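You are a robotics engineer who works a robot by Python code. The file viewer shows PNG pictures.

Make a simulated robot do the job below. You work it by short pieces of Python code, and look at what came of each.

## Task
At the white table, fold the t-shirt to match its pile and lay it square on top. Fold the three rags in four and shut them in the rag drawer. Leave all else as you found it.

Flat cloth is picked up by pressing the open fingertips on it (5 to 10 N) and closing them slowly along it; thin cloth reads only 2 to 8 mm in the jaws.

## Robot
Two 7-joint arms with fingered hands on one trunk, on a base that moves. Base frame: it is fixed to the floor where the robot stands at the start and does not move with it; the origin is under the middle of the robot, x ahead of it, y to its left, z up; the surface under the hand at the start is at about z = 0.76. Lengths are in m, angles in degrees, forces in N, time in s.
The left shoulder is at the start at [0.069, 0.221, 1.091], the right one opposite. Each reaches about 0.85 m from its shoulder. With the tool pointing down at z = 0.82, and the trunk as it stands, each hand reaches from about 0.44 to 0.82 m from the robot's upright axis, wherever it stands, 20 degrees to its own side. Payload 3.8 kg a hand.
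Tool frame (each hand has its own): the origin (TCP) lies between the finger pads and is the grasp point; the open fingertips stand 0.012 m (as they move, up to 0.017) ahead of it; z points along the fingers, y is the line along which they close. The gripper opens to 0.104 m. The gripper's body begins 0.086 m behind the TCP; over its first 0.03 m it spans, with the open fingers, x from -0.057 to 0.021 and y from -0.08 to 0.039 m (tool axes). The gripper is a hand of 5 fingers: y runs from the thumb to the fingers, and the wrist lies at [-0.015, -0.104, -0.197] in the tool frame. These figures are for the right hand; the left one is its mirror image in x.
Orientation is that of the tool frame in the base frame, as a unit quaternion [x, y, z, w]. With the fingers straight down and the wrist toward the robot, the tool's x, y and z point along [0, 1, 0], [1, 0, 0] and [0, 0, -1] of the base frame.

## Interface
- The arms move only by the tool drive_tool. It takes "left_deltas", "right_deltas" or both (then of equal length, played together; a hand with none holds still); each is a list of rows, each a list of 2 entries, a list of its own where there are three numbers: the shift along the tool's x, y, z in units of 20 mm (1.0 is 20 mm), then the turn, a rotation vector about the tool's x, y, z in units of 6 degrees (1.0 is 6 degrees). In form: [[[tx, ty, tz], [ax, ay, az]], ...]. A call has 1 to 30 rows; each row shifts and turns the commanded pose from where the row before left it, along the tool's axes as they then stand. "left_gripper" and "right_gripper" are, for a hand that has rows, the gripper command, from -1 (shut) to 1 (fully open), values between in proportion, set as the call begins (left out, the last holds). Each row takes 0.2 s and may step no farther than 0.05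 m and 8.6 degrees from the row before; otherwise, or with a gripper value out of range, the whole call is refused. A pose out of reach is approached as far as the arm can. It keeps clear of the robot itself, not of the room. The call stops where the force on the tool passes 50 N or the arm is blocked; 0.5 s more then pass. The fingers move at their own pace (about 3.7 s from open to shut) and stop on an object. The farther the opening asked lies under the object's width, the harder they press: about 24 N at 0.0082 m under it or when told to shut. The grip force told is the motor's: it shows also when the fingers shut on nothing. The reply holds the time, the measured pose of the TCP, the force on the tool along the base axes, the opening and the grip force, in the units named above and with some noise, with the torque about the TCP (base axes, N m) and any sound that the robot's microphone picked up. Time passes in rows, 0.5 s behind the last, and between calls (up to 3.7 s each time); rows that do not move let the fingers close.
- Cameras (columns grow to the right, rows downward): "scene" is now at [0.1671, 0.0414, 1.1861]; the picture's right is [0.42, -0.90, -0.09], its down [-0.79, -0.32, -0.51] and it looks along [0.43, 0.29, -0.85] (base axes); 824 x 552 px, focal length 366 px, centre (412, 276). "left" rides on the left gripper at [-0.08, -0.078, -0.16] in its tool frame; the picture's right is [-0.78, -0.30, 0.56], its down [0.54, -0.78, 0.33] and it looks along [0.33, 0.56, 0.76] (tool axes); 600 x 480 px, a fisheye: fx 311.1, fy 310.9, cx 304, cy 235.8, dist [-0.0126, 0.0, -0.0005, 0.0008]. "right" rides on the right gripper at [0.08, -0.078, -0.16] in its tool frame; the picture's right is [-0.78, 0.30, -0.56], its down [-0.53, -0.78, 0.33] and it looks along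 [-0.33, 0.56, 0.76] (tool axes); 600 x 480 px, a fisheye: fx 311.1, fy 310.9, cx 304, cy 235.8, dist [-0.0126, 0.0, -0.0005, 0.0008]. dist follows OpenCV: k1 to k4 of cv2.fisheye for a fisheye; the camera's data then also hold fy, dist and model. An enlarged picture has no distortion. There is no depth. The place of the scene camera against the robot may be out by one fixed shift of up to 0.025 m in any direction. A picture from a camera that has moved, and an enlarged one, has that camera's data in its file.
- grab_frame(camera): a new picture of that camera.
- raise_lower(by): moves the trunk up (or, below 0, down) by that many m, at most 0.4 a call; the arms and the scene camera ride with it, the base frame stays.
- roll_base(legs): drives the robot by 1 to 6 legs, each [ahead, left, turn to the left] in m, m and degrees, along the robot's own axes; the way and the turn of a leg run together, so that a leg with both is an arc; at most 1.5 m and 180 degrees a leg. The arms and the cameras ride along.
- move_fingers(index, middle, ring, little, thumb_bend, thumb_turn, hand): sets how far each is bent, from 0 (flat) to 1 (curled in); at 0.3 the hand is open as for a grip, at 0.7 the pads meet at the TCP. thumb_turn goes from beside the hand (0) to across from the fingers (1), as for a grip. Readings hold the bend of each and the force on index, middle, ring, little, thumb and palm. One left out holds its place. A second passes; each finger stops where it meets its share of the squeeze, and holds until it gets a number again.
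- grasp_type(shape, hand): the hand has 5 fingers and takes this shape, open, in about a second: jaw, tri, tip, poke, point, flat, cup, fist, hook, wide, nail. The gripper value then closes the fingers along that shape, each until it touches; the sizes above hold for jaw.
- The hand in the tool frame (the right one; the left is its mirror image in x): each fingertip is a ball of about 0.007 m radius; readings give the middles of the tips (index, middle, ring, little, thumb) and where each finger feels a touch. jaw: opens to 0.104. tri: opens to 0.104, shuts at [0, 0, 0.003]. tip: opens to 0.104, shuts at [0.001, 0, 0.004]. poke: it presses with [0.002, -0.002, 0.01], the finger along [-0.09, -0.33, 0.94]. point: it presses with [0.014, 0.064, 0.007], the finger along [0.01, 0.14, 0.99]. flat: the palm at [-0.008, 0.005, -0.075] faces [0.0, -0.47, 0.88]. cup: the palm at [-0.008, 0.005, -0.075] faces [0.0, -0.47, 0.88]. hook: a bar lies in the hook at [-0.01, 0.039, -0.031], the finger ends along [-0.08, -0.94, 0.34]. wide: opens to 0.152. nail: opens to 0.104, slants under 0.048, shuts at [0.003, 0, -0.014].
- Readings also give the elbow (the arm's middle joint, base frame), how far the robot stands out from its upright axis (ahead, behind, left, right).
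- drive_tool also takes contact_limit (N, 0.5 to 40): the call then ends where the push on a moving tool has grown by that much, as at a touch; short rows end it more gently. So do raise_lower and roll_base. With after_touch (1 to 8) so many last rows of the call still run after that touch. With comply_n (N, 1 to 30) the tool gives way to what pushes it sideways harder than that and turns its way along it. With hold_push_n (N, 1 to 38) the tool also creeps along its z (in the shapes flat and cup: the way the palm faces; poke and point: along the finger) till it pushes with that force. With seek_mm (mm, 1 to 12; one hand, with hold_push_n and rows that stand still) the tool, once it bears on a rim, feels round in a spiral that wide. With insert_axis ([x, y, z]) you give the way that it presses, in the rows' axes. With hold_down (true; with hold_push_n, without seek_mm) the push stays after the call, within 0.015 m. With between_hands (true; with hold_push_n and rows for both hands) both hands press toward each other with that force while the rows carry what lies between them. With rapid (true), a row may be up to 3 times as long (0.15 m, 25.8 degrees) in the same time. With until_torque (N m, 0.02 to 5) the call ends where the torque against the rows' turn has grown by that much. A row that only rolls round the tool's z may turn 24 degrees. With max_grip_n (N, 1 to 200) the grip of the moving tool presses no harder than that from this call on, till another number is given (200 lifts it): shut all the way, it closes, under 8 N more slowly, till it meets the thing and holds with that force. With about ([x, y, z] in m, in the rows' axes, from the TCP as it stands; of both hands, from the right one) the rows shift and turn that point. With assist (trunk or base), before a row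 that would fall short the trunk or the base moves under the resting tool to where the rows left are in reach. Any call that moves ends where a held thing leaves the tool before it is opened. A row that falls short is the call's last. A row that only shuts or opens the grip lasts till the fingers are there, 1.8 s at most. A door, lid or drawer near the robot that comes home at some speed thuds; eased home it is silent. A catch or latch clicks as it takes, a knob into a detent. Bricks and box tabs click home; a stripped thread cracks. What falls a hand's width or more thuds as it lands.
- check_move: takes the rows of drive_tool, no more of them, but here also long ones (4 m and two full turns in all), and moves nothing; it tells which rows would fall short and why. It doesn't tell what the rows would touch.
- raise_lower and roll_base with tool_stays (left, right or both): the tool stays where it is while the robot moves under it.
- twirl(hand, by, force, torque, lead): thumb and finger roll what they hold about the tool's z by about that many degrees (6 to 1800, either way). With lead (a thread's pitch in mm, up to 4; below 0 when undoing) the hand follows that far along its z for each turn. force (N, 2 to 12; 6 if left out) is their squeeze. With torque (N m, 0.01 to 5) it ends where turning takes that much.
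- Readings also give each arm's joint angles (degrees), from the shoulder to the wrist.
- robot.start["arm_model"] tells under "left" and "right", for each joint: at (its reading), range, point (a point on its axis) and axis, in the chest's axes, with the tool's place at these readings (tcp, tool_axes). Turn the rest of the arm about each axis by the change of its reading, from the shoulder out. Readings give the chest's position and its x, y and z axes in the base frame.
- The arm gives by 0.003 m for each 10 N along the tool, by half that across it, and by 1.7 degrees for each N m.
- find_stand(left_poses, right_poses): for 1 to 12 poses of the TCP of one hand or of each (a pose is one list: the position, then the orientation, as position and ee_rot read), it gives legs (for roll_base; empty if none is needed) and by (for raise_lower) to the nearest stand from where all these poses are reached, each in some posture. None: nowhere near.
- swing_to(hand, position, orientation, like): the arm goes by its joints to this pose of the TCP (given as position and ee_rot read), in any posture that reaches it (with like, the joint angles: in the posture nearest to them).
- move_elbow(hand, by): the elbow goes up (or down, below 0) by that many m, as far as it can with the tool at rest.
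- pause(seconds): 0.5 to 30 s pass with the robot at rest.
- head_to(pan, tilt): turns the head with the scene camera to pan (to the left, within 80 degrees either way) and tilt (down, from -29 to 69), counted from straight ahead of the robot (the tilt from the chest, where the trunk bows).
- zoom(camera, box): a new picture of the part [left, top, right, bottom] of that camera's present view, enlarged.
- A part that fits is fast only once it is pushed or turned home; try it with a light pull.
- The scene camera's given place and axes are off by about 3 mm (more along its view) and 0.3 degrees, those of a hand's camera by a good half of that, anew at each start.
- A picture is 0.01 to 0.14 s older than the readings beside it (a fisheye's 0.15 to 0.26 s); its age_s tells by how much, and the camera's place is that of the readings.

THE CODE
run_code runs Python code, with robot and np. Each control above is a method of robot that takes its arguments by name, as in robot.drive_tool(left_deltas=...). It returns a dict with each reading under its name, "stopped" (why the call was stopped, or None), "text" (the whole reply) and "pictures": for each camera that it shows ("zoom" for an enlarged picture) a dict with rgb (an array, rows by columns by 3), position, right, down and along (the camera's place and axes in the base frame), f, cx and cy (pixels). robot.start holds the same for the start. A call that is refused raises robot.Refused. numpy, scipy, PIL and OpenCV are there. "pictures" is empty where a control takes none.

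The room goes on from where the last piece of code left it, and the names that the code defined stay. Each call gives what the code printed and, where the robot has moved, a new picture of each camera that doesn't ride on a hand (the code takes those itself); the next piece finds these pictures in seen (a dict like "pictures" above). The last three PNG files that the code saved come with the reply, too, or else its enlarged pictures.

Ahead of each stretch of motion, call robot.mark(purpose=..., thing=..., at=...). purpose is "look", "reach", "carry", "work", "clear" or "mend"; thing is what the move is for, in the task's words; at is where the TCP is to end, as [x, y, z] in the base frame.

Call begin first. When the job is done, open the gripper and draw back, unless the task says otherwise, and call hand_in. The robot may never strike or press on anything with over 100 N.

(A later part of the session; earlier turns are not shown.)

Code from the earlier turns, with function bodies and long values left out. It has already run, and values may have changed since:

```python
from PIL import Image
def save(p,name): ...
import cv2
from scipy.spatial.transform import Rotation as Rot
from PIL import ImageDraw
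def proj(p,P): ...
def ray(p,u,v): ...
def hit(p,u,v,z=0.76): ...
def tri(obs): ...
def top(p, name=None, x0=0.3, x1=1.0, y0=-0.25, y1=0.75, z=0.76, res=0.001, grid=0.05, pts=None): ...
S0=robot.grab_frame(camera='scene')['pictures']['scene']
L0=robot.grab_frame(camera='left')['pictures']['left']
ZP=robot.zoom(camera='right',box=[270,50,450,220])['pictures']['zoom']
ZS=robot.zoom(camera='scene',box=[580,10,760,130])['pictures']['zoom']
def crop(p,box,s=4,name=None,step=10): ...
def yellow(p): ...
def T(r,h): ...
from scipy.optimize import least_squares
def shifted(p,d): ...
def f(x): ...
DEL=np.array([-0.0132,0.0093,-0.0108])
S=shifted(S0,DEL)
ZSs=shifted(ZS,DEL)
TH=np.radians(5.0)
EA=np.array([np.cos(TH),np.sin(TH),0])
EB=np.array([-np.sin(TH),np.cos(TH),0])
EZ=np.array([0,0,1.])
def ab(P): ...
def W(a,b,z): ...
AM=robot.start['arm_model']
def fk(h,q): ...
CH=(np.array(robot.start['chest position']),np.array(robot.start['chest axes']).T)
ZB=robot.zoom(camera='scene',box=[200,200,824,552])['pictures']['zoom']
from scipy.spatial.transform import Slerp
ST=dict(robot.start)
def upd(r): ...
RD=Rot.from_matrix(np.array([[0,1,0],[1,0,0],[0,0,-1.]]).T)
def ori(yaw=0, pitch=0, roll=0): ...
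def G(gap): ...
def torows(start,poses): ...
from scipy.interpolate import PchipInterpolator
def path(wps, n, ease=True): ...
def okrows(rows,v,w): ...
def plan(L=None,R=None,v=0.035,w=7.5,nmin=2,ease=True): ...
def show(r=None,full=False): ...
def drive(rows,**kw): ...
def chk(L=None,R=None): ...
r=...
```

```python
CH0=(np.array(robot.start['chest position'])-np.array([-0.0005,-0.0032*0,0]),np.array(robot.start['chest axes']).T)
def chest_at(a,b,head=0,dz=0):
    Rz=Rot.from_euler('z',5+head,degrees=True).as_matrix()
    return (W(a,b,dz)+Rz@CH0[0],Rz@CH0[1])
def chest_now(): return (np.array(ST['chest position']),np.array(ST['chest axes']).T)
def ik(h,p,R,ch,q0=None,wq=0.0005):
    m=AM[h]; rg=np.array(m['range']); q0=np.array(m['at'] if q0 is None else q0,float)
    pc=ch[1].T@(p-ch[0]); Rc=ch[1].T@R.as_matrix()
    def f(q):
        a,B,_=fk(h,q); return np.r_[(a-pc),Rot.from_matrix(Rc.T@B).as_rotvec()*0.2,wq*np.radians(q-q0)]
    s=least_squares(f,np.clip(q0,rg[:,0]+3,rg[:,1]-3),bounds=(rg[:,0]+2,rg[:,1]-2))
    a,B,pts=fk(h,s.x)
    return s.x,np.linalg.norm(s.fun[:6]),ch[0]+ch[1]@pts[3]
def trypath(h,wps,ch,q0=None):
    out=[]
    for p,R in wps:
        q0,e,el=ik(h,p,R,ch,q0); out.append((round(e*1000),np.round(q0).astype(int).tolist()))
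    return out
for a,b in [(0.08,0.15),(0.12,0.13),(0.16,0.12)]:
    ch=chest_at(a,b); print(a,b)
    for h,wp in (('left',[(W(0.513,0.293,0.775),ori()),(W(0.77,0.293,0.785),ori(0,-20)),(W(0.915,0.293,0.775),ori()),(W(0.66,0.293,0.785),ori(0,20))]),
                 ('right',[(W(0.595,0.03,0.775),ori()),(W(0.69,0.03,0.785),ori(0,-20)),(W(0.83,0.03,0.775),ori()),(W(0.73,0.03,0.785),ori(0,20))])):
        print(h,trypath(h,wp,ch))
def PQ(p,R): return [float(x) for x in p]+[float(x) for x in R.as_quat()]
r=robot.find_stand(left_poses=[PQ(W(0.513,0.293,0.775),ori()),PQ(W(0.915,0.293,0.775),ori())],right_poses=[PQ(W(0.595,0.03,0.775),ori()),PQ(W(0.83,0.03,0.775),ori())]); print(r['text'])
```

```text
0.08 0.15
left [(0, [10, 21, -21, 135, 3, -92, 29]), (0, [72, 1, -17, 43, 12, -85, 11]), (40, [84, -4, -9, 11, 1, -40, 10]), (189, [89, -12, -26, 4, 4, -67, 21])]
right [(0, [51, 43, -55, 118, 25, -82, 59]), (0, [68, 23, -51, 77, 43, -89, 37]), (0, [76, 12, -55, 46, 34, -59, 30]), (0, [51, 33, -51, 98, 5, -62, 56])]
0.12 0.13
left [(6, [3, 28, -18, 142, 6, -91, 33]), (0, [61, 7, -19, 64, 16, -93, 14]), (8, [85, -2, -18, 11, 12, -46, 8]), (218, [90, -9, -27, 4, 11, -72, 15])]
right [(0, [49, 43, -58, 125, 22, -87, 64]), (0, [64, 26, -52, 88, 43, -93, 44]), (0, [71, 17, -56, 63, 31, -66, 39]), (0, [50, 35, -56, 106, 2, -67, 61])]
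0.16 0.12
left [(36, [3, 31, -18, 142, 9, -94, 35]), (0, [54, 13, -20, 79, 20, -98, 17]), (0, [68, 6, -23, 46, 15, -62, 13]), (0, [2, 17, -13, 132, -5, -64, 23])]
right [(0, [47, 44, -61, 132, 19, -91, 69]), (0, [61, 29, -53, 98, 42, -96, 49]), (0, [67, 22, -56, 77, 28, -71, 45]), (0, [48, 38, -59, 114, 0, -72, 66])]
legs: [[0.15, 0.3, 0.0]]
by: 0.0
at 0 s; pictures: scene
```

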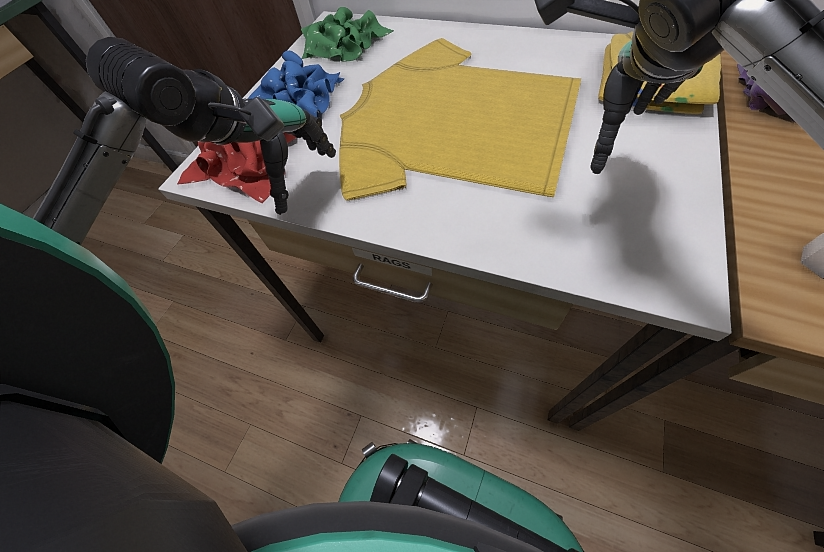

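```python
def cam(n='scene'):
    p=robot.grab_frame(camera=n)['pictures'][n]
    return shifted(p,dele()) if n=='scene' else p
def dele(): return DEL
def topab(p,name=None,a0=0.38,a1=1.04,b0=-0.24,b1=0.66,z=0.765,res=0.001,grid=0.05,pts=None):
    As=np.arange(a1,a0,-res); Bs=np.arange(b1,b0,-res)
    A,B=np.meshgrid(As,Bs,indexing='ij')
    P=A[...,None]*EA+B[...,None]*EB+z*EZ
    uv=np.nan_to_num(proj(p,P).astype(np.float32),nan=-1)
    im=cv2.remap(np.asarray(p['rgb']).astype(np.uint8),uv[...,0],uv[...,1],cv2.INTER_CUBIC)
    I=Image.fromarray(im); D=ImageDraw.Draw(I,'RGBA')
    if grid:
        for gx in np.arange(np.ceil(a0/grid)*grid,a1,grid):
            r=(a1-gx)/res; D.line([(0,r),(I.width,r)],fill=(0,255,255,70)); D.text((2,r+1),'%.2f'%gx,fill=(255,0,255,255))
        for gy in np.arange(np.ceil(b0/grid)*grid,b1,grid):
            c=(b1-gy)/res; D.line([(c,0),(c,I.height)],fill=(0,255,255,70)); D.text((c+2,2),'%.2f'%gy,fill=(255,0,255,255))
    if pts is not None:
        for q in pts:
            c=(b1-q[1])/res; r=(a1-q[0])/res; D.ellipse([c-3,r-3,c+3,r+3],outline=(255,0,0,255),width=2)
    if name: I.save(name)
    return I
def tips(h):
    p,R=T(ST,h); return p+R.apply(np.array(ST[h+'_fingertips']))
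def handtop(h,name,half=0.1,z=0.765,res=0.0004,c=None):
    p=cam(h); c=ab(T(ST,h)[0]) if c is None else c
    topab(p,name,c[0]-half,c[0]+half,c[1]-half,c[1]+half,z,res,0.02,[ab(t) for t in tips(h)]); return p
def mark(purpose,thing,at): robot.mark(purpose=purpose,thing=thing,at=[float(x) for x in at])
mark('reach','t-shirt',W(0.515,0.293,0.80))
r=drive(plan(L=[(W(0.515,0.293,0.803),ori())],R=[(W(0.595,0.032,0.803),ori())],v=0.02),left_gripper=G(0.042),right_gripper=G(0.042))
r=upd(robot.pause(seconds=1.0))
show(r,True)
Lp=handtop('left','a.png'); Rp=handtop('right','b.png')
Image.fromarray(np.hstack([Lp['rgb'],Rp['rgb']]).astype(np.uint8)).save('c.png')
```

```text
left ab [0.515  0.293  0.8033] rot [0.2 0.  0.4] F [-0.3, 0.1, -0.1] gap 0.0424 gf 0.1 ff [0.0, 0.0, 0.1, 0.0, 0.0, 0.1] q [8.4, 46.7, 5.9, 123.3, 36.4, -79.3, 24.7]
   tips [[-0.0047, 0.0275, 0.0036], [0.0112, 0.0287, 0.0039], [0.028, 0.0286, -0.0004], [0.0428, 0.0309, -0.0112], [0.0003, -0.0288, 0.0029]] bend [0.54, 0.54, 0.54, 0.54, 0.53, 1.0]
right ab [0.5948 0.0317 0.8029] rot [ 0.  -0.2  0.1] F [0.0, 0.1, -0.2] gap 0.0422 gf 0.1 ff [0.0, 0.1, 0.0, 0.1, 0.1, 0.0] q [67.8, 4.2, -62.7, 80.7, 20.1, -83.7, 55.6]
   tips [[0.0061, 0.0281, 0.0044], [-0.0111, 0.0275, 0.0038], [-0.0269, 0.0285, 0.0005], [-0.0422, 0.0309, -0.0116], [0.0001, -0.0288, 0.0029]] bend [0.54, 0.54, 0.54, 0.54, 0.54, 1.0]
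t 2.7 base [-0.0005, -0.0032, -0.1] chest [0.0302, -0.0001, 1.0987]
at 3 s; pictures: scene, a.png, b.png, c.png
```

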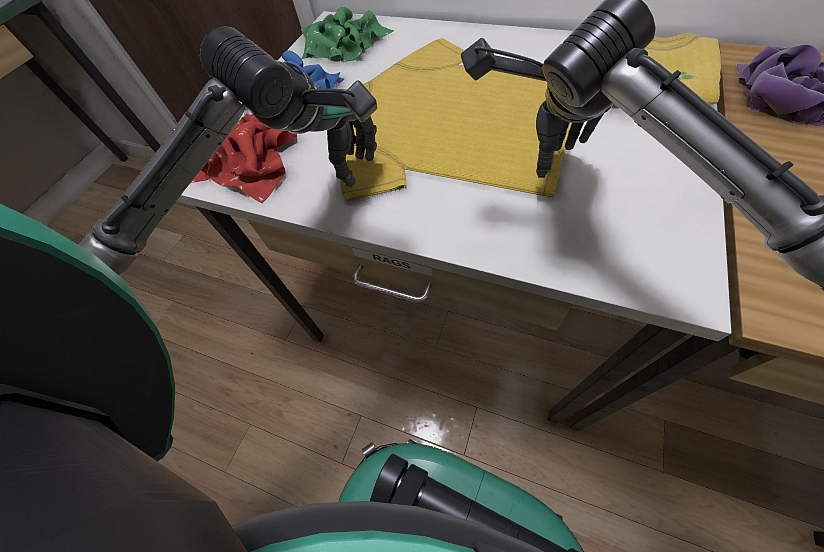

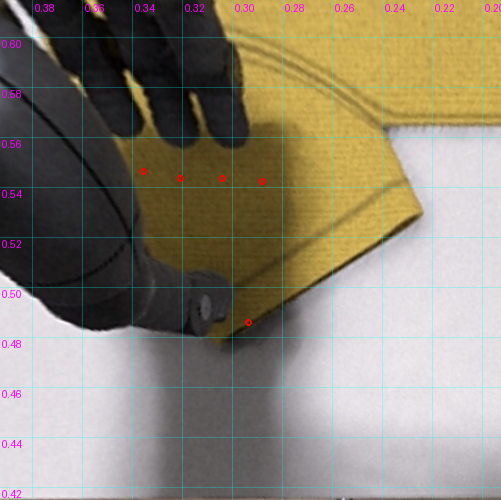

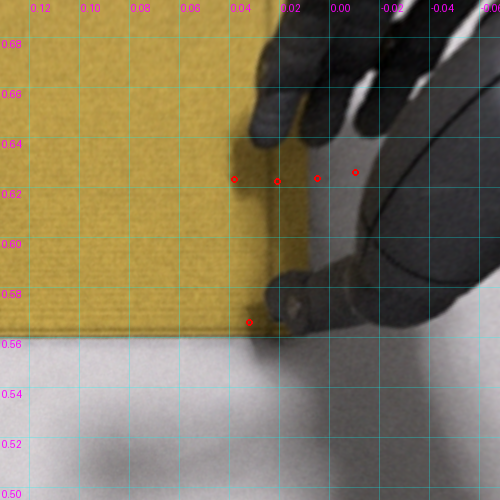

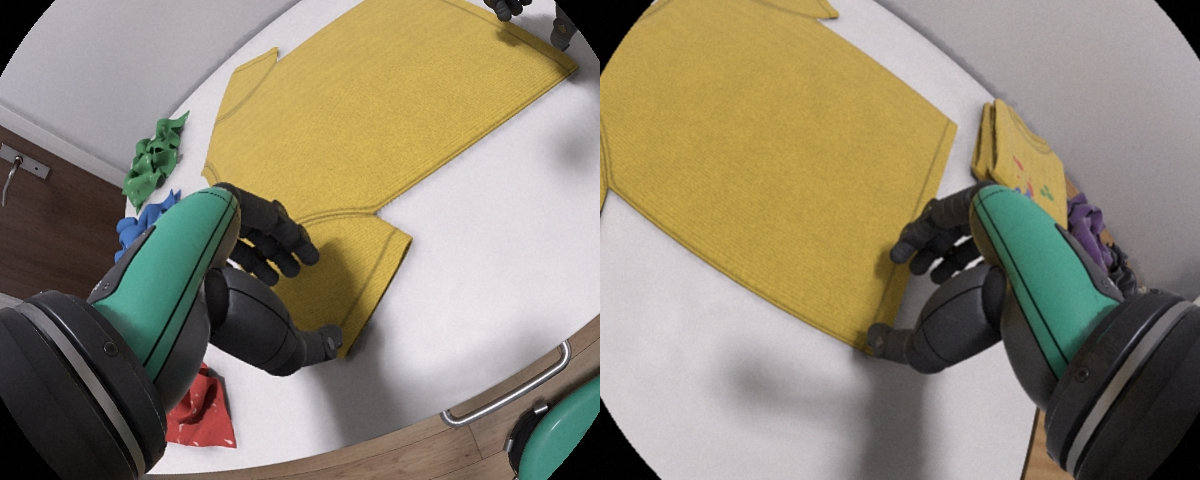

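```python
Z0=[[0,0,0],[0,0,0]]
mark('reach','t-shirt',W(0.516,0.300,0.776))
r=drive(plan(L=[(W(0.516,0.300,0.783),ori())],R=[(W(0.594,0.030,0.783),ori())],v=0.01))
r=drive(dict(left_deltas=[Z0]*6,right_deltas=[Z0]*6),hold_push_n=6)
print(r['text']); show(r,True)
Lp=cam('left');Rp=cam('right')
Image.fromarray(np.hstack([Lp['rgb'],Rp['rgb']]).astype(np.uint8)).save('c.png')
```

```text
clock: 5.5
left_position: [0.4881, 0.3435, 0.7774]
left_ee_rot: [0.674, 0.739, 0.003, 0.0]
left_force: [-0.1, -0.7, 6.6]
left_mean force: [-0.11, -0.39, 3.61]
left_wrist_torque: [0.02, 0.13, 0.07]
left_finger_gap: 0.0407
left_grasp_force: 0.2
left_shape: jaw
left_bend: [0.54, 0.54, 0.54, 0.54, 0.56, 1.0]
left_finger forces: [0.1, 0.1, 0.1, 0.1, 0.0, 0.1]
left_fingertips: [[-0.0047, 0.0275, 0.0036], [0.0112, 0.0287, 0.0039], [0.028, 0.0286, -0.0004], [0.0428, 0.0309, -0.0112], [-0.0007, -0.0278, 0.0031]]
left_joint angles: [5.6, 45.5, 5.5, 121.1, 34.0, -74.7, 23.9]
left_elbow: [0.076, 0.4308, 0.886]
right_position: [0.5888, 0.0821, 0.7709]
right_ee_rot: [0.676, 0.737, 0.002, -0.001]
right_force: [0.0, -0.1, 4.9]
right_mean force: [0.09, 0.18, 1.29]
right_wrist_torque: [-0.01, -0.07, 0.0]
right_finger_gap: 0.0424
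right_grasp_force: 0.1
right_shape: jaw
right_bend: [0.54, 0.54, 0.54, 0.54, 0.54, 1.0]
right_finger forces: [0.0, 0.1, 0.0, 0.0, 0.0, 0.1]
right_fingertips: [[0.0061, 0.0281, 0.0044], [-0.0111, 0.0275, 0.0038], [-0.0269, 0.0285, 0.0005], [-0.0422, 0.0309, -0.0116], [0.0001, -0.0288, 0.0029]]
right_joint angles: [65.0, 4.6, -63.8, 79.0, 18.1, -79.7, 56.4]
right_elbow: [0.3109, -0.2182, 0.925]
left joints allow a turn about the tool's z of: [200.0, -130.0]
right joints allow a turn about the tool's z of: [60.0, -100.0]
trunk travel left (down, up): [-0.174, 0.282]
robot x, y, heading: [-0.0005, -0.0032, -0.1]
stands out: [0.66, 0.32, 0.51, 0.3]
chest position: [0.0291, -0.0005, 1.0988]
chest axes: [[0.9786, 0.0, -0.2057], [0.0, 1.0, 0.0004], [0.2057, -0.0004, 0.9786]]
head pan, tilt: [25.7, 48.2]
left ab [0.5162 0.2997 0.7774] rot [-0.3  0.2 -0.3] F [-0.1, -0.7, 6.6] gap 0.0407 gf 0.2 ff [0.1, 0.1, 0.1, 0.1, 0.0, 0.1] q [5.6, 45.5, 5.5, 121.1, 34.0, -74.7, 23.9]
   tips [[-0.0047, 0.0275, 0.0036], [0.0112, 0.0287, 0.0039], [0.028, 0.0286, -0.0004], [0.0428, 0.0309, -0.0112], [-0.0007, -0.0278, 0.0031]] bend [0.54, 0.54, 0.54, 0.54, 0.56, 1.0]
right ab [0.5937 0.0305 0.7709] rot [-0.1  0.2  0.1] F [0.0, -0.1, 4.9] gap 0.0424 gf 0.1 ff [0.0, 0.1, 0.0, 0.0, 0.0, 0.1] q [65.0, 4.6, -63.8, 79.0, 18.1, -79.7, 56.4]
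   tips [[0.0061, 0.0281, 0.0044], [-0.0111, 0.0275, 0.0038], [-0.0269, 0.0285, 0.0005], [-0.0422, 0.0309, -0.0116], [0.0001, -0.0288, 0.0029]] bend [0.54, 0.54, 0.54, 0.54, 0.54, 1.0]
t 5.5 base [-0.0005, -0.0032, -0.1] chest [0.0291, -0.0005, 1.0988]
at 5 s; pictures: scene, c.png
```

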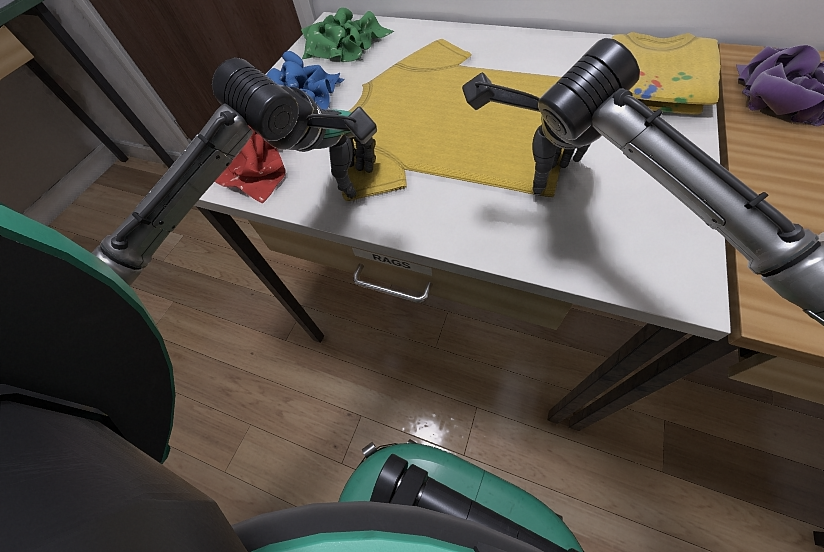

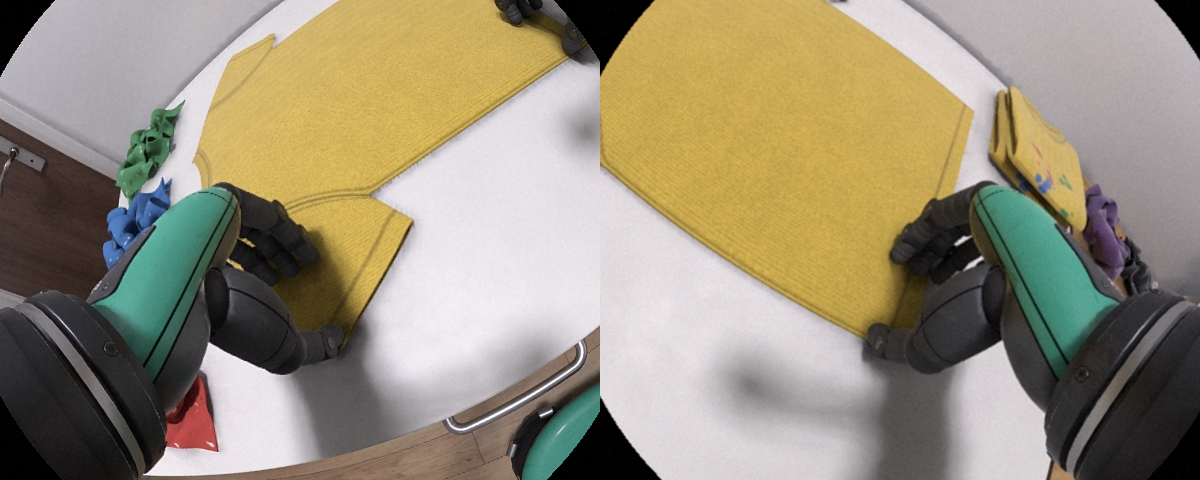

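```python
mark('work','t-shirt',W(0.53,0.300,0.776))
rows=[[[0,0.1,0],[0,0,0]]]*7+[Z0]*3
r=drive(dict(left_deltas=rows,right_deltas=rows),hold_push_n=6,left_gripper=-1,right_gripper=-1)
show(r,True)
def hands(name='c.png',box=(190,150,430,410),s=2.5):
    Lp=cam('left');Rp=cam('right')
    l,t,rr,b=box
    a=np.asarray(Lp['rgb'])[t:b,l:rr]; c=np.asarray(Rp['rgb'])[t:b,600-rr:600-l]
    im=cv2.resize(np.hstack([a,c]).astype(np.uint8),None,fx=s,fy=s,interpolation=cv2.INTER_CUBIC)
    im=(255*(im/255.)**0.75).astype(np.uint8)
    Image.fromarray(im).save(name); return Lp,Rp
Lp,Rp=hands()
```

```text
left ab [0.5294 0.2997 0.7777] rot [-0.4  0.1 -0.3] F [-0.4, -0.4, 5.3] gap 0.0 gf 23.4 ff [0.0, 0.0, 0.1, 0.1, 0.1, 0.0] q [9.1, 45.3, 3.3, 118.4, 34.0, -74.7, 23.4]
   tips [[-0.0073, 0.0052, 0.0049], [0.012, 0.0038, 0.0039], [0.0273, -0.0007, 0.0005], [0.0422, 0.0025, -0.0124], [-0.0004, -0.0063, 0.0045]] bend [0.67, 0.71, 0.72, 0.72, 0.7, 1.0]
right ab [0.6076 0.031  0.7719] rot [-0.   0.3 -0.1] F [-0.6, 0.5, 5.6] gap 0.0 gf 24.2 ff [0.0, 0.1, 0.0, 0.0, 0.0, 0.1] q [66.2, 3.1, -63.1, 74.9, 18.9, -77.9, 54.8]
   tips [[0.0073, 0.0042, 0.005], [-0.0109, 0.0039, 0.0045], [-0.028, 0.0004, -0.0005], [-0.0417, 0.0023, -0.0115], [-0.0004, -0.0109, 0.0041]] bend [0.68, 0.71, 0.72, 0.72, 0.7, 1.0]
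t 8.0 base [-0.0005, -0.0032, -0.1] chest [0.0288, -0.0003, 1.0987]
at 8 s; pictures: scene, c.png
```

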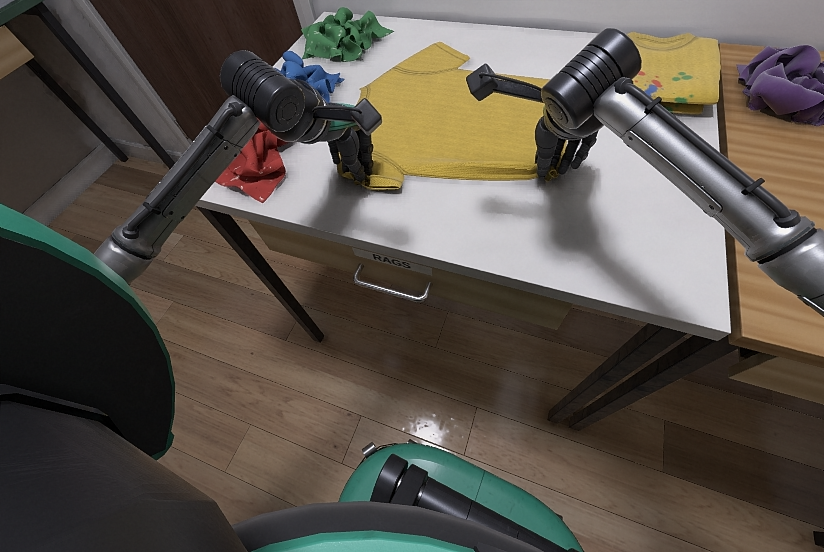

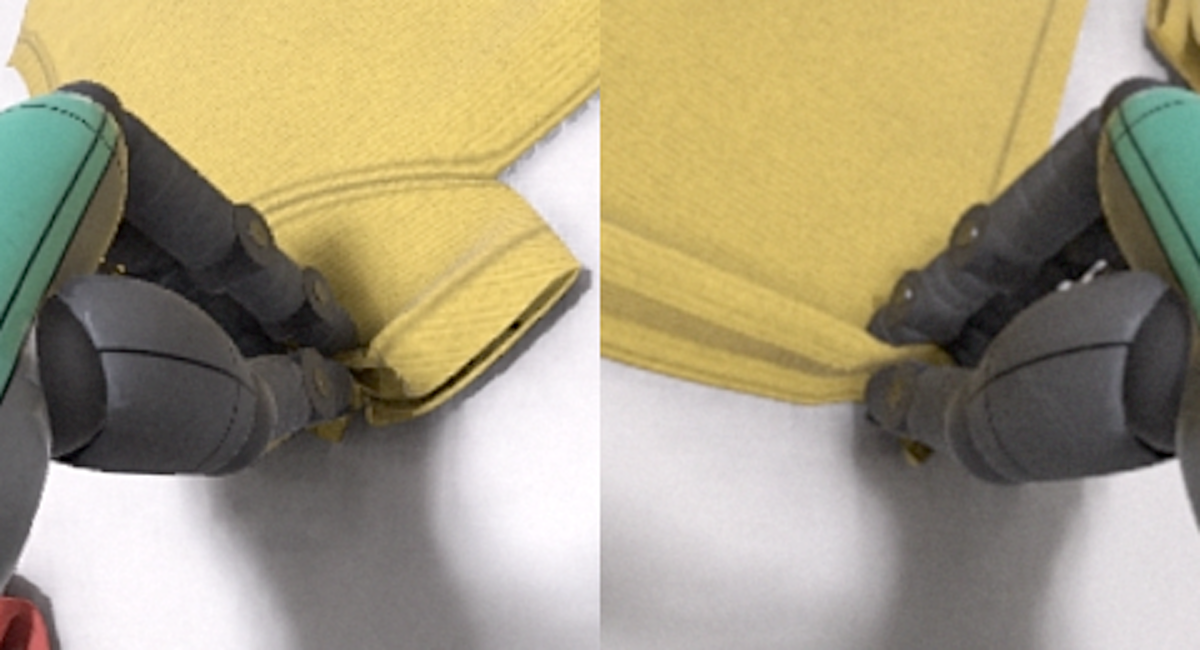

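```python
Sc=cam(); topab(Sc,'a.png',0.42,1.02,-0.2,0.5,pts=[ab(tips('left')[0]),ab(tips('right')[0])])
topab(Rp,'b.png',0.42,1.02,-0.2,0.5); topab(Lp,'c.png',0.42,1.02,-0.2,0.5)
```

```text
at 10 s; pictures: a.png, b.png, c.png
```

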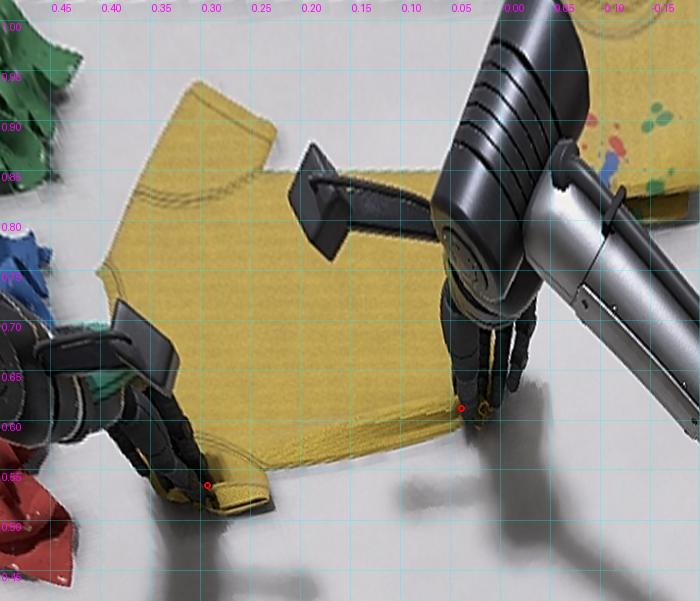

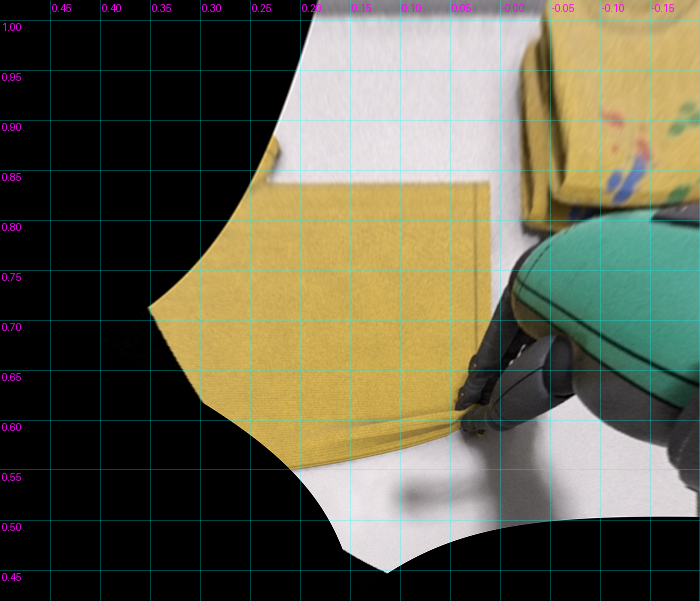

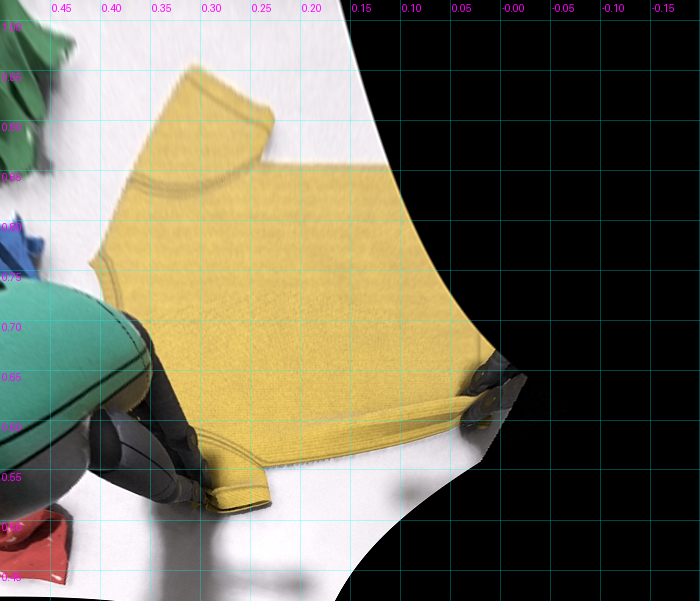

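```python
def arc(p0,p1,h,R0,R1,n,lift0=0.0):
    out=[]; sl=Slerp([0,1],Rot.concatenate([R0,R1]))
    for i in range(1,n+1):
        t=i/n; t=0.6*t+0.4*(3*t*t-2*t**3); th=np.pi*t
        s=0.55*(1-np.cos(th))/2+0.45*t
        out.append((p0+(p1-p0)*s+EZ*h*np.sin(th),sl(t)))
    return out
def drive_poses(L=None,R=None,**kw):
    rows={}
    if L is not None: rows['left_deltas']=torows(T(ST,'left'),L)
    if R is not None: rows['right_deltas']=torows(T(ST,'right'),R)
    return drive(rows,**kw)
pl,Rl=T(ST,'left'); pr,Rr=T(ST,'right')
mark('work','t-shirt',W(0.712,0.300,0.795))
r=drive_poses(arc(pl,W(0.712,0.300,0.797),0.075,Rl,ori(0,-10),16),arc(pr,W(0.648,0.031,0.792),0.022,Rr,ori(0,-10),16))
show(r)
Lp,Rp=hands(box=(150,100,500,420),s=1.7)
Sc=cam(); topab(Sc,'a.png',0.42,1.02,-0.2,0.5)
```

```text
left ab [0.7128 0.3004 0.7934] rot [ 9.9 -0.1 -0. ] F [-0.2, -0.7, 0.6] gap 0.0 gf 24.2 ff [0.0, 0.1, 0.1, 0.1, 0.0, 0.0] q [63.5, 29.8, -21.8, 58.2, 33.8, -76.7, 5.7]
right ab [0.6486 0.0312 0.7879] rot [ 9.9 -0.1 -0.2] F [0.2, -0.2, 0.4] gap 0.0 gf 23.6 ff [0.0, 0.1, 0.0, 0.0, 0.0, 0.0] q [83.0, -4.7, -72.1, 48.8, 43.4, -72.5, 47.8]
t 14.1 base [-0.0005, -0.0032, -0.1] chest [0.0303, 0.0, 1.099]
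at 14 s; pictures: scene, c.png, a.png
```

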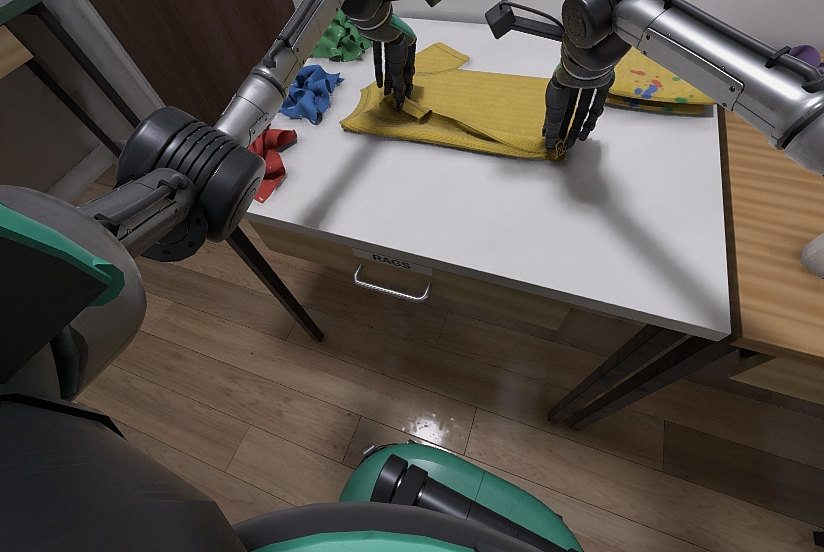

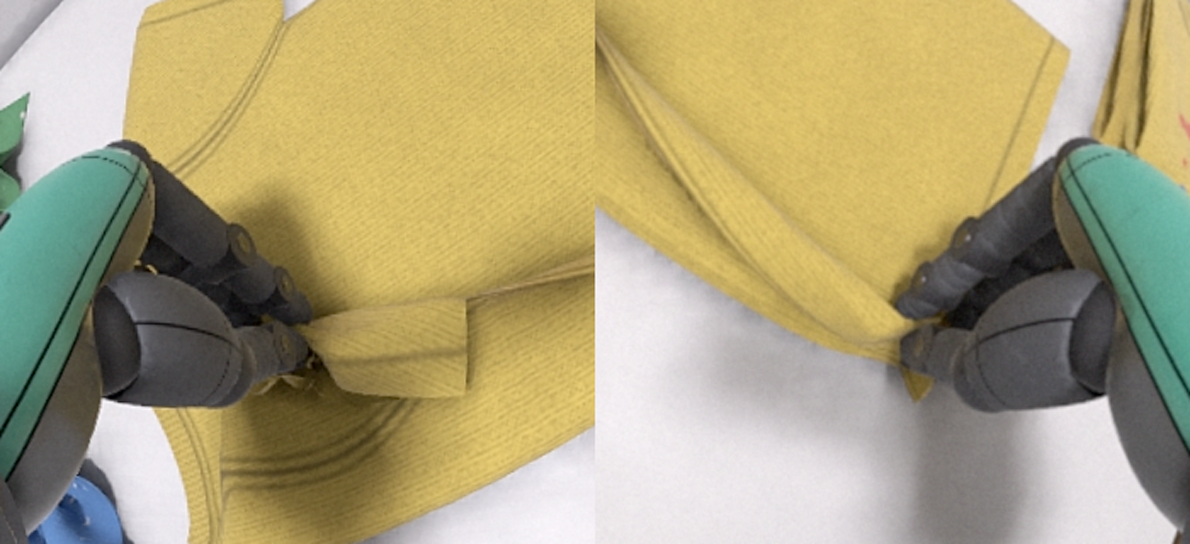

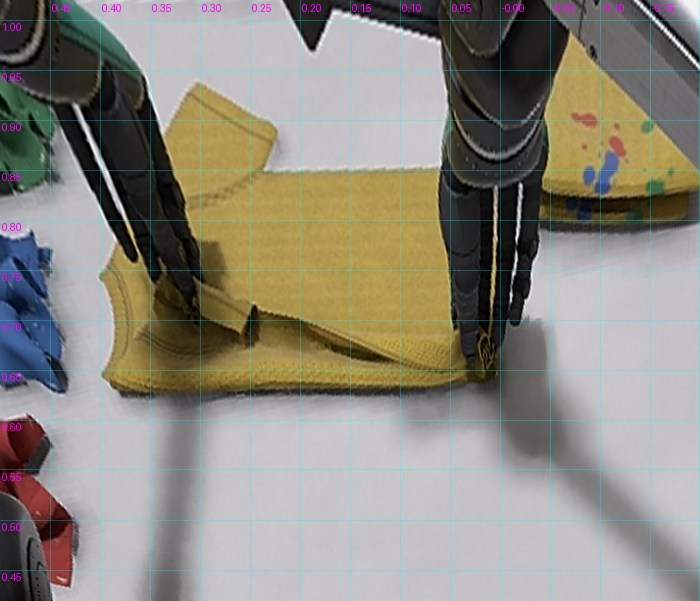

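```python
def zs(box,name='z.png',n='scene'):
    p=robot.zoom(camera=n,box=list(box))['pictures']['zoom']; save(p,name)
    return shifted(p,dele()) if n=='scene' else p
z=zs((320,20,620,200),'z.png')
z2=zs((500,110,620,190),'z2.png')
topab(z,'a.png',0.55,0.98,-0.05,0.45,z=0.77,res=0.0005,grid=0.02)
```

```text
at 14 s; pictures: z.png, z2.png, a.png
```

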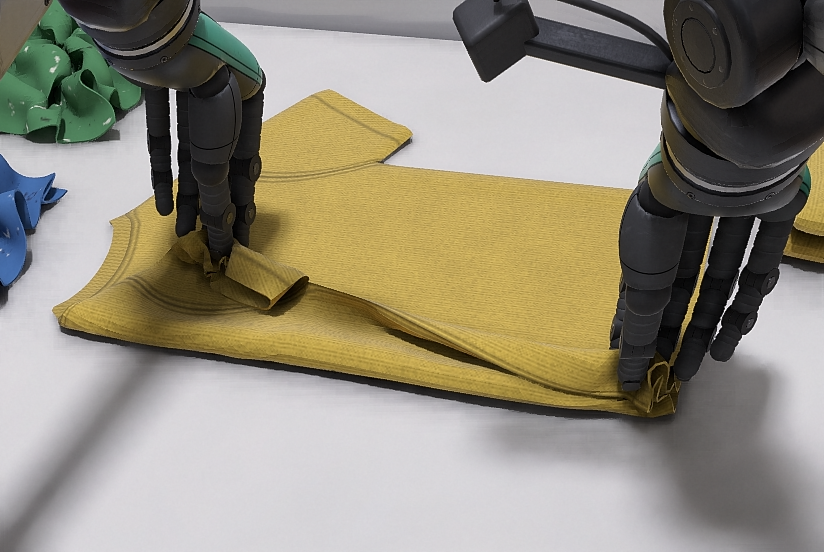

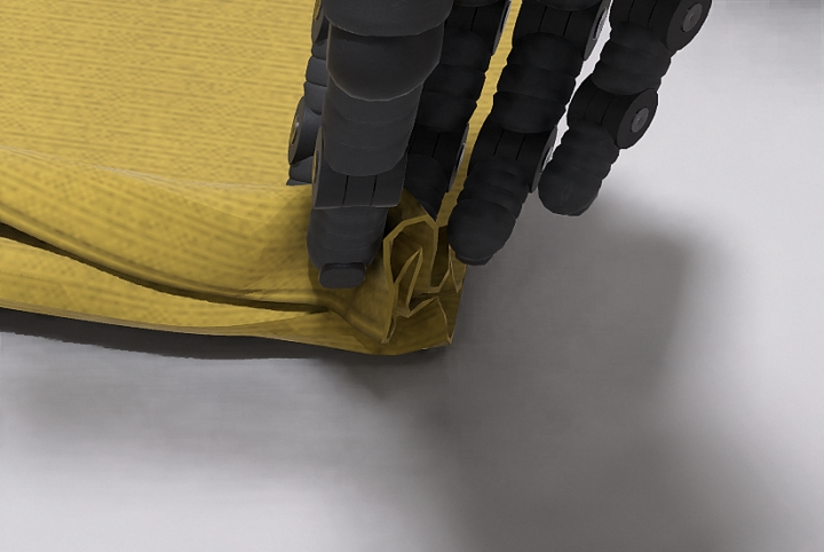

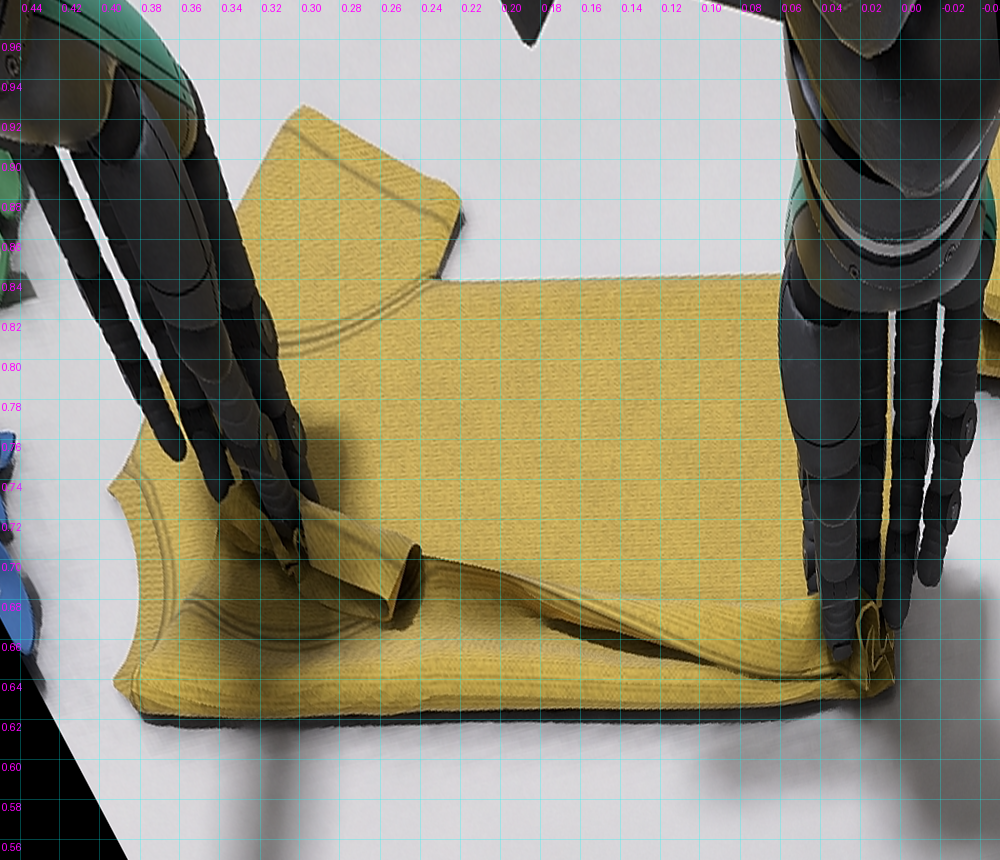

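```python
mark('clear','t-shirt',W(0.74,0.300,0.797))
r=drive(plan(L=[(W(0.738,0.300,0.797),ori(0,5))],R=[(W(0.672,0.031,0.791),ori(0,5))],nmin=10,ease=False),left_gripper=G(0.06),right_gripper=G(0.06))
show(r)
z=zs((320,20,620,200),'z.png')
Lp,Rp=hands(box=(150,100,500,420),s=1.7)
```

```text
left ab [0.7386 0.301  0.7962] rot [-4.5  0.2 -0.1] F [-0.5, -0.3, 0.0] gap 0.061 gf 0.0 ff [0.1, 0.0, 0.0, 0.0, 0.0, 0.1] q [55.7, 31.8, -19.2, 66.9, 31.0, -63.1, 8.7]
right ab [0.6718 0.0312 0.7911] rot [-4.5 -0.2  0.1] F [-0.4, 0.3, -0.1] gap 0.0602 gf 0.0 ff [0.1, 0.1, 0.1, 0.0, 0.0, 0.0] q [84.0, 0.8, -81.9, 59.0, 34.7, -64.2, 61.8]
t 16.6 base [-0.0005, -0.0032, -0.1] chest [0.0304, 0.0, 1.0989]
at 17 s; pictures: scene, z.png, c.png
```

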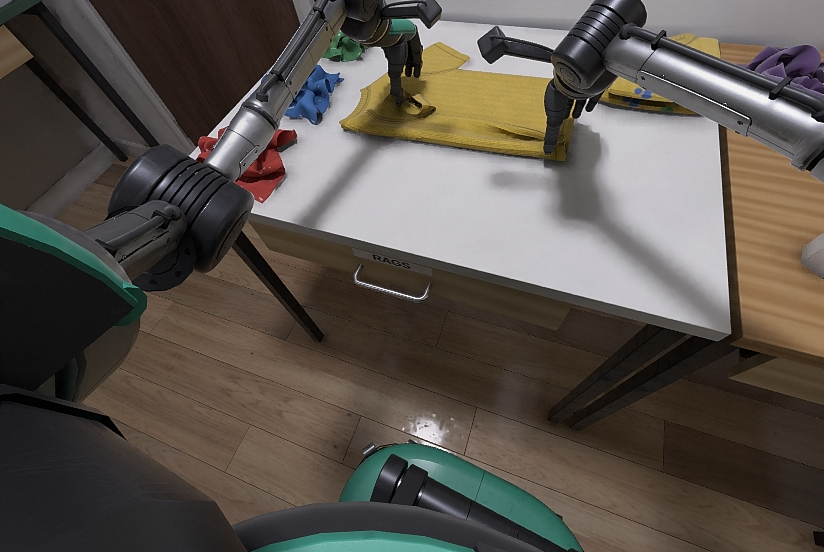

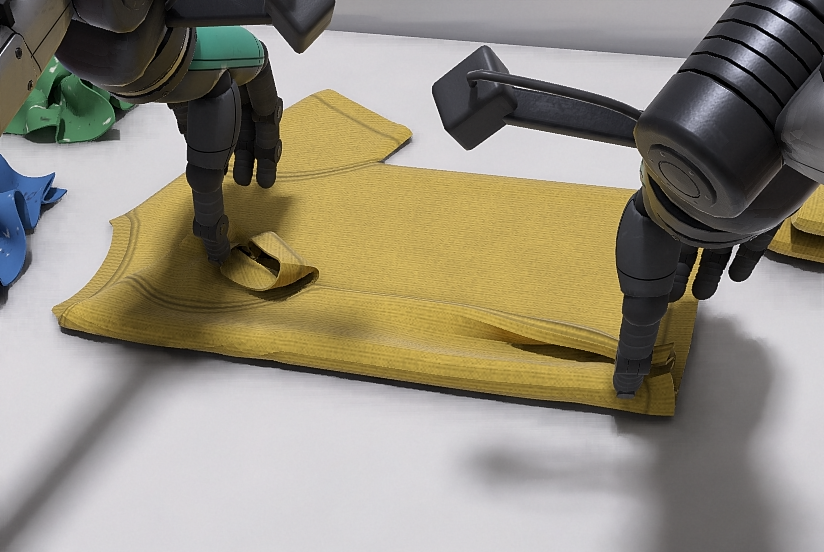

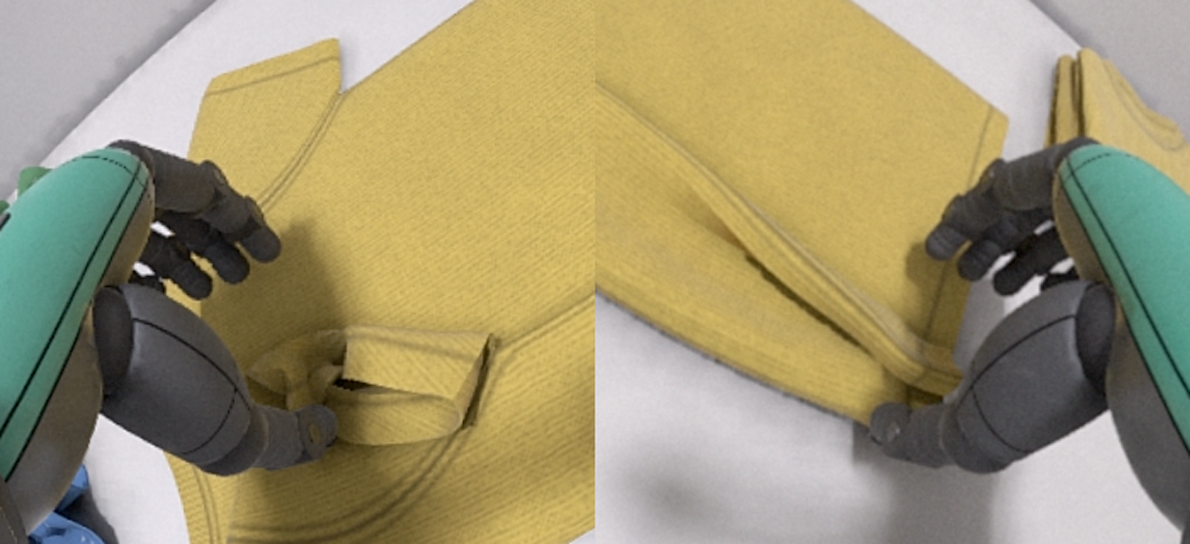

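```python
def attip(h,i,P,R): return (np.asarray(P)-R.apply(np.array(ST[h+'_fingertips'][i])),R)
print(ab(tips('left')[4]),ab(tips('right')[4]))
Lw=[attip('left',4,W(0.71,0.298,0.7835),ori(0,12)),attip('left',4,W(0.75,0.295,0.7825),ori(0,20)),attip('left',4,W(0.79,0.295,0.7825),ori(0,25)),attip('left',4,W(0.805,0.295,0.81),ori(0,25))]
Rw=[attip('right',4,W(0.645,0.031,0.778),ori(0,12)),attip('right',4,W(0.675,0.031,0.777),ori(0,20)),attip('right',4,W(0.705,0.031,0.776),ori(0,25)),attip('right',4,W(0.72,0.031,0.805),ori(0,25))]
chk(Lw,Rw)
mark('work','t-shirt',Lw[-1][0])
r=drive(plan(L=Lw,R=Rw,v=0.012))
show(r)
z=zs((320,20,620,200),'z.png')
Lp,Rp=hands(box=(150,100,500,420),s=1.7)
```

```text
[0.70077755 0.30050913 0.7904275 ] [0.63390054 0.03224423 0.78548497]
every row is in reach
left fingertips at the last pose, as now bent (base frame): [[0.844, 0.365, 0.842], [0.843, 0.381, 0.842], [0.84, 0.398, 0.845], [0.835, 0.413, 0.857], [0.776, 0.365, 0.811]]
right fingertips at the last pose, as now bent (base frame): [[0.783, 0.104, 0.836], [0.784, 0.087, 0.836], [0.784, 0.071, 0.84], [0.782, 0.054, 0.852], [0.715, 0.092, 0.805]]
left ab [0.8376 0.2954 0.8291] rot [-25.1   0.1   0.1] F [0.1, -0.2, -0.3] gap 0.0581 gf 0.2 ff [0.0, 0.0, 0.1, 0.0, 0.0, 0.1] q [65.3, 24.3, -19.8, 46.6, 27.9, -34.5, 2.6]
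right ab [0.7539 0.0291 0.8238] rot [-25.4   0.2   0. ] F [-0.2, 1.2, -0.7] gap 0.0602 gf 0.1 ff [0.1, 0.0, 0.0, 0.0, 0.0, 0.0] q [84.8, -4.0, -85.4, 46.9, 14.2, -48.1, 74.4]
t 20.7 base [-0.0005, -0.0032, -0.1] chest [0.0303, 0.0001, 1.099]
at 21 s; pictures: scene, z.png, c.png
```

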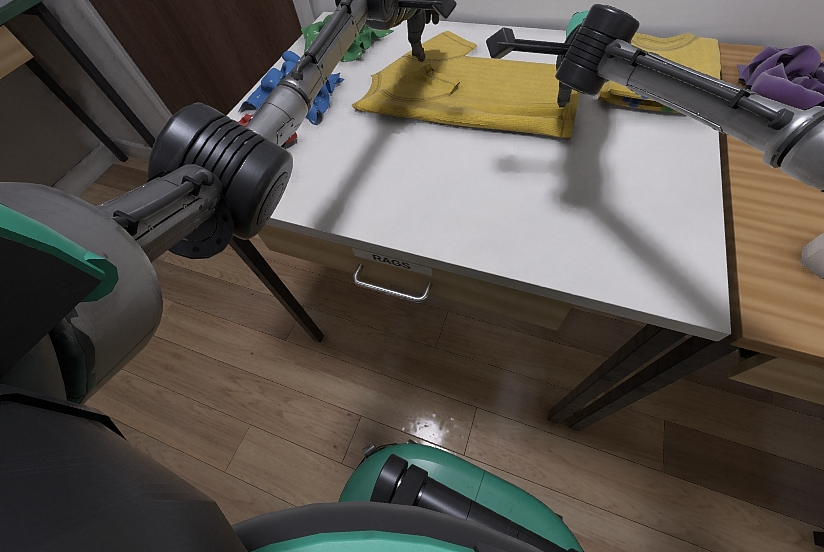

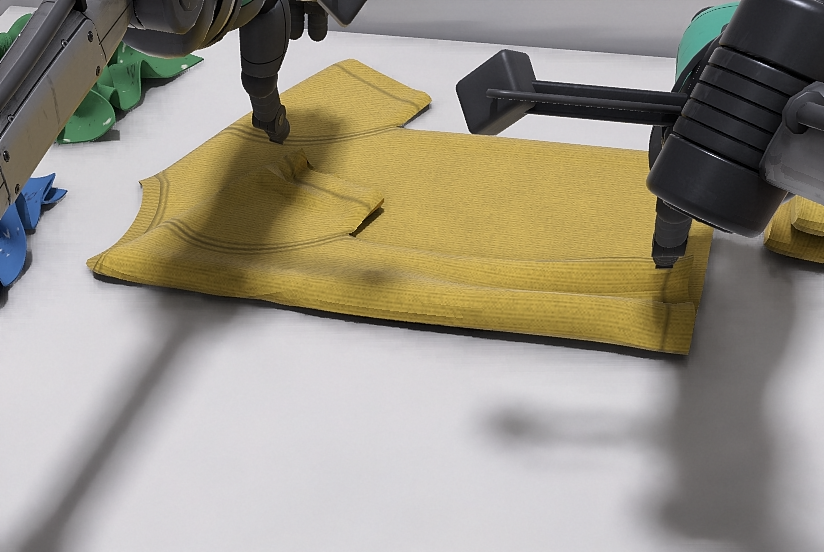

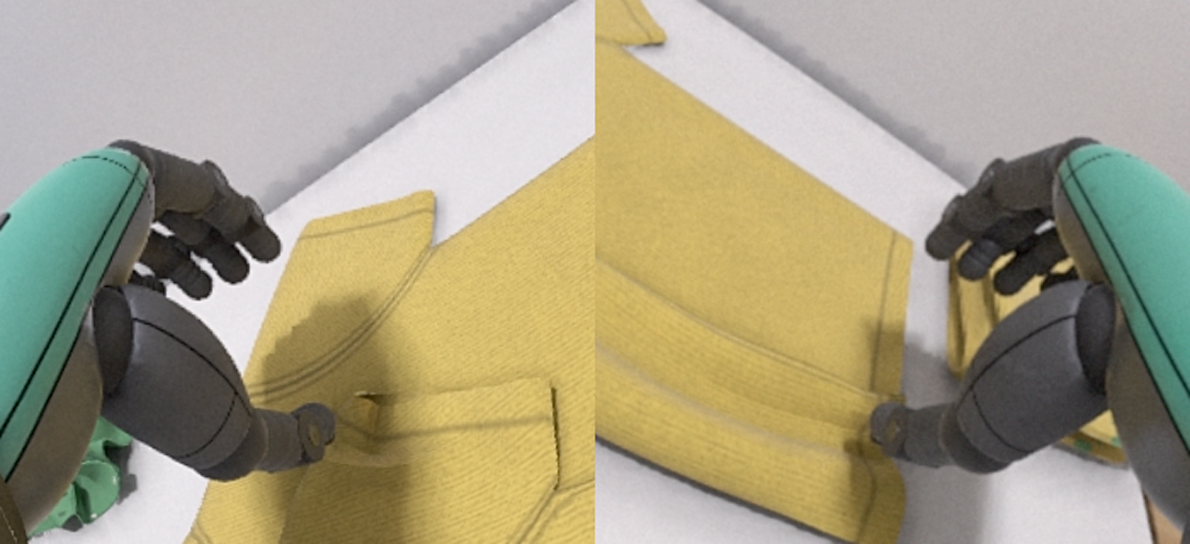

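```python
z=zs((330,10,630,190),'z.png')
topab(z,'a.png',0.62,1.04,-0.05,0.45,z=0.765,res=0.0005,grid=0.02)
I1=topab(Lp,None,0.62,1.04,0.1,0.45,z=0.765,res=0.0007,grid=0.02);I2=topab(Rp,None,0.62,1.04,-0.1,0.3,z=0.762,res=0.0007,grid=0.02)
Image.fromarray(np.hstack([np.array(I1),np.array(I2)])).save('b.png')
```

```text
at 21 s; pictures: z.png, a.png, b.png
```

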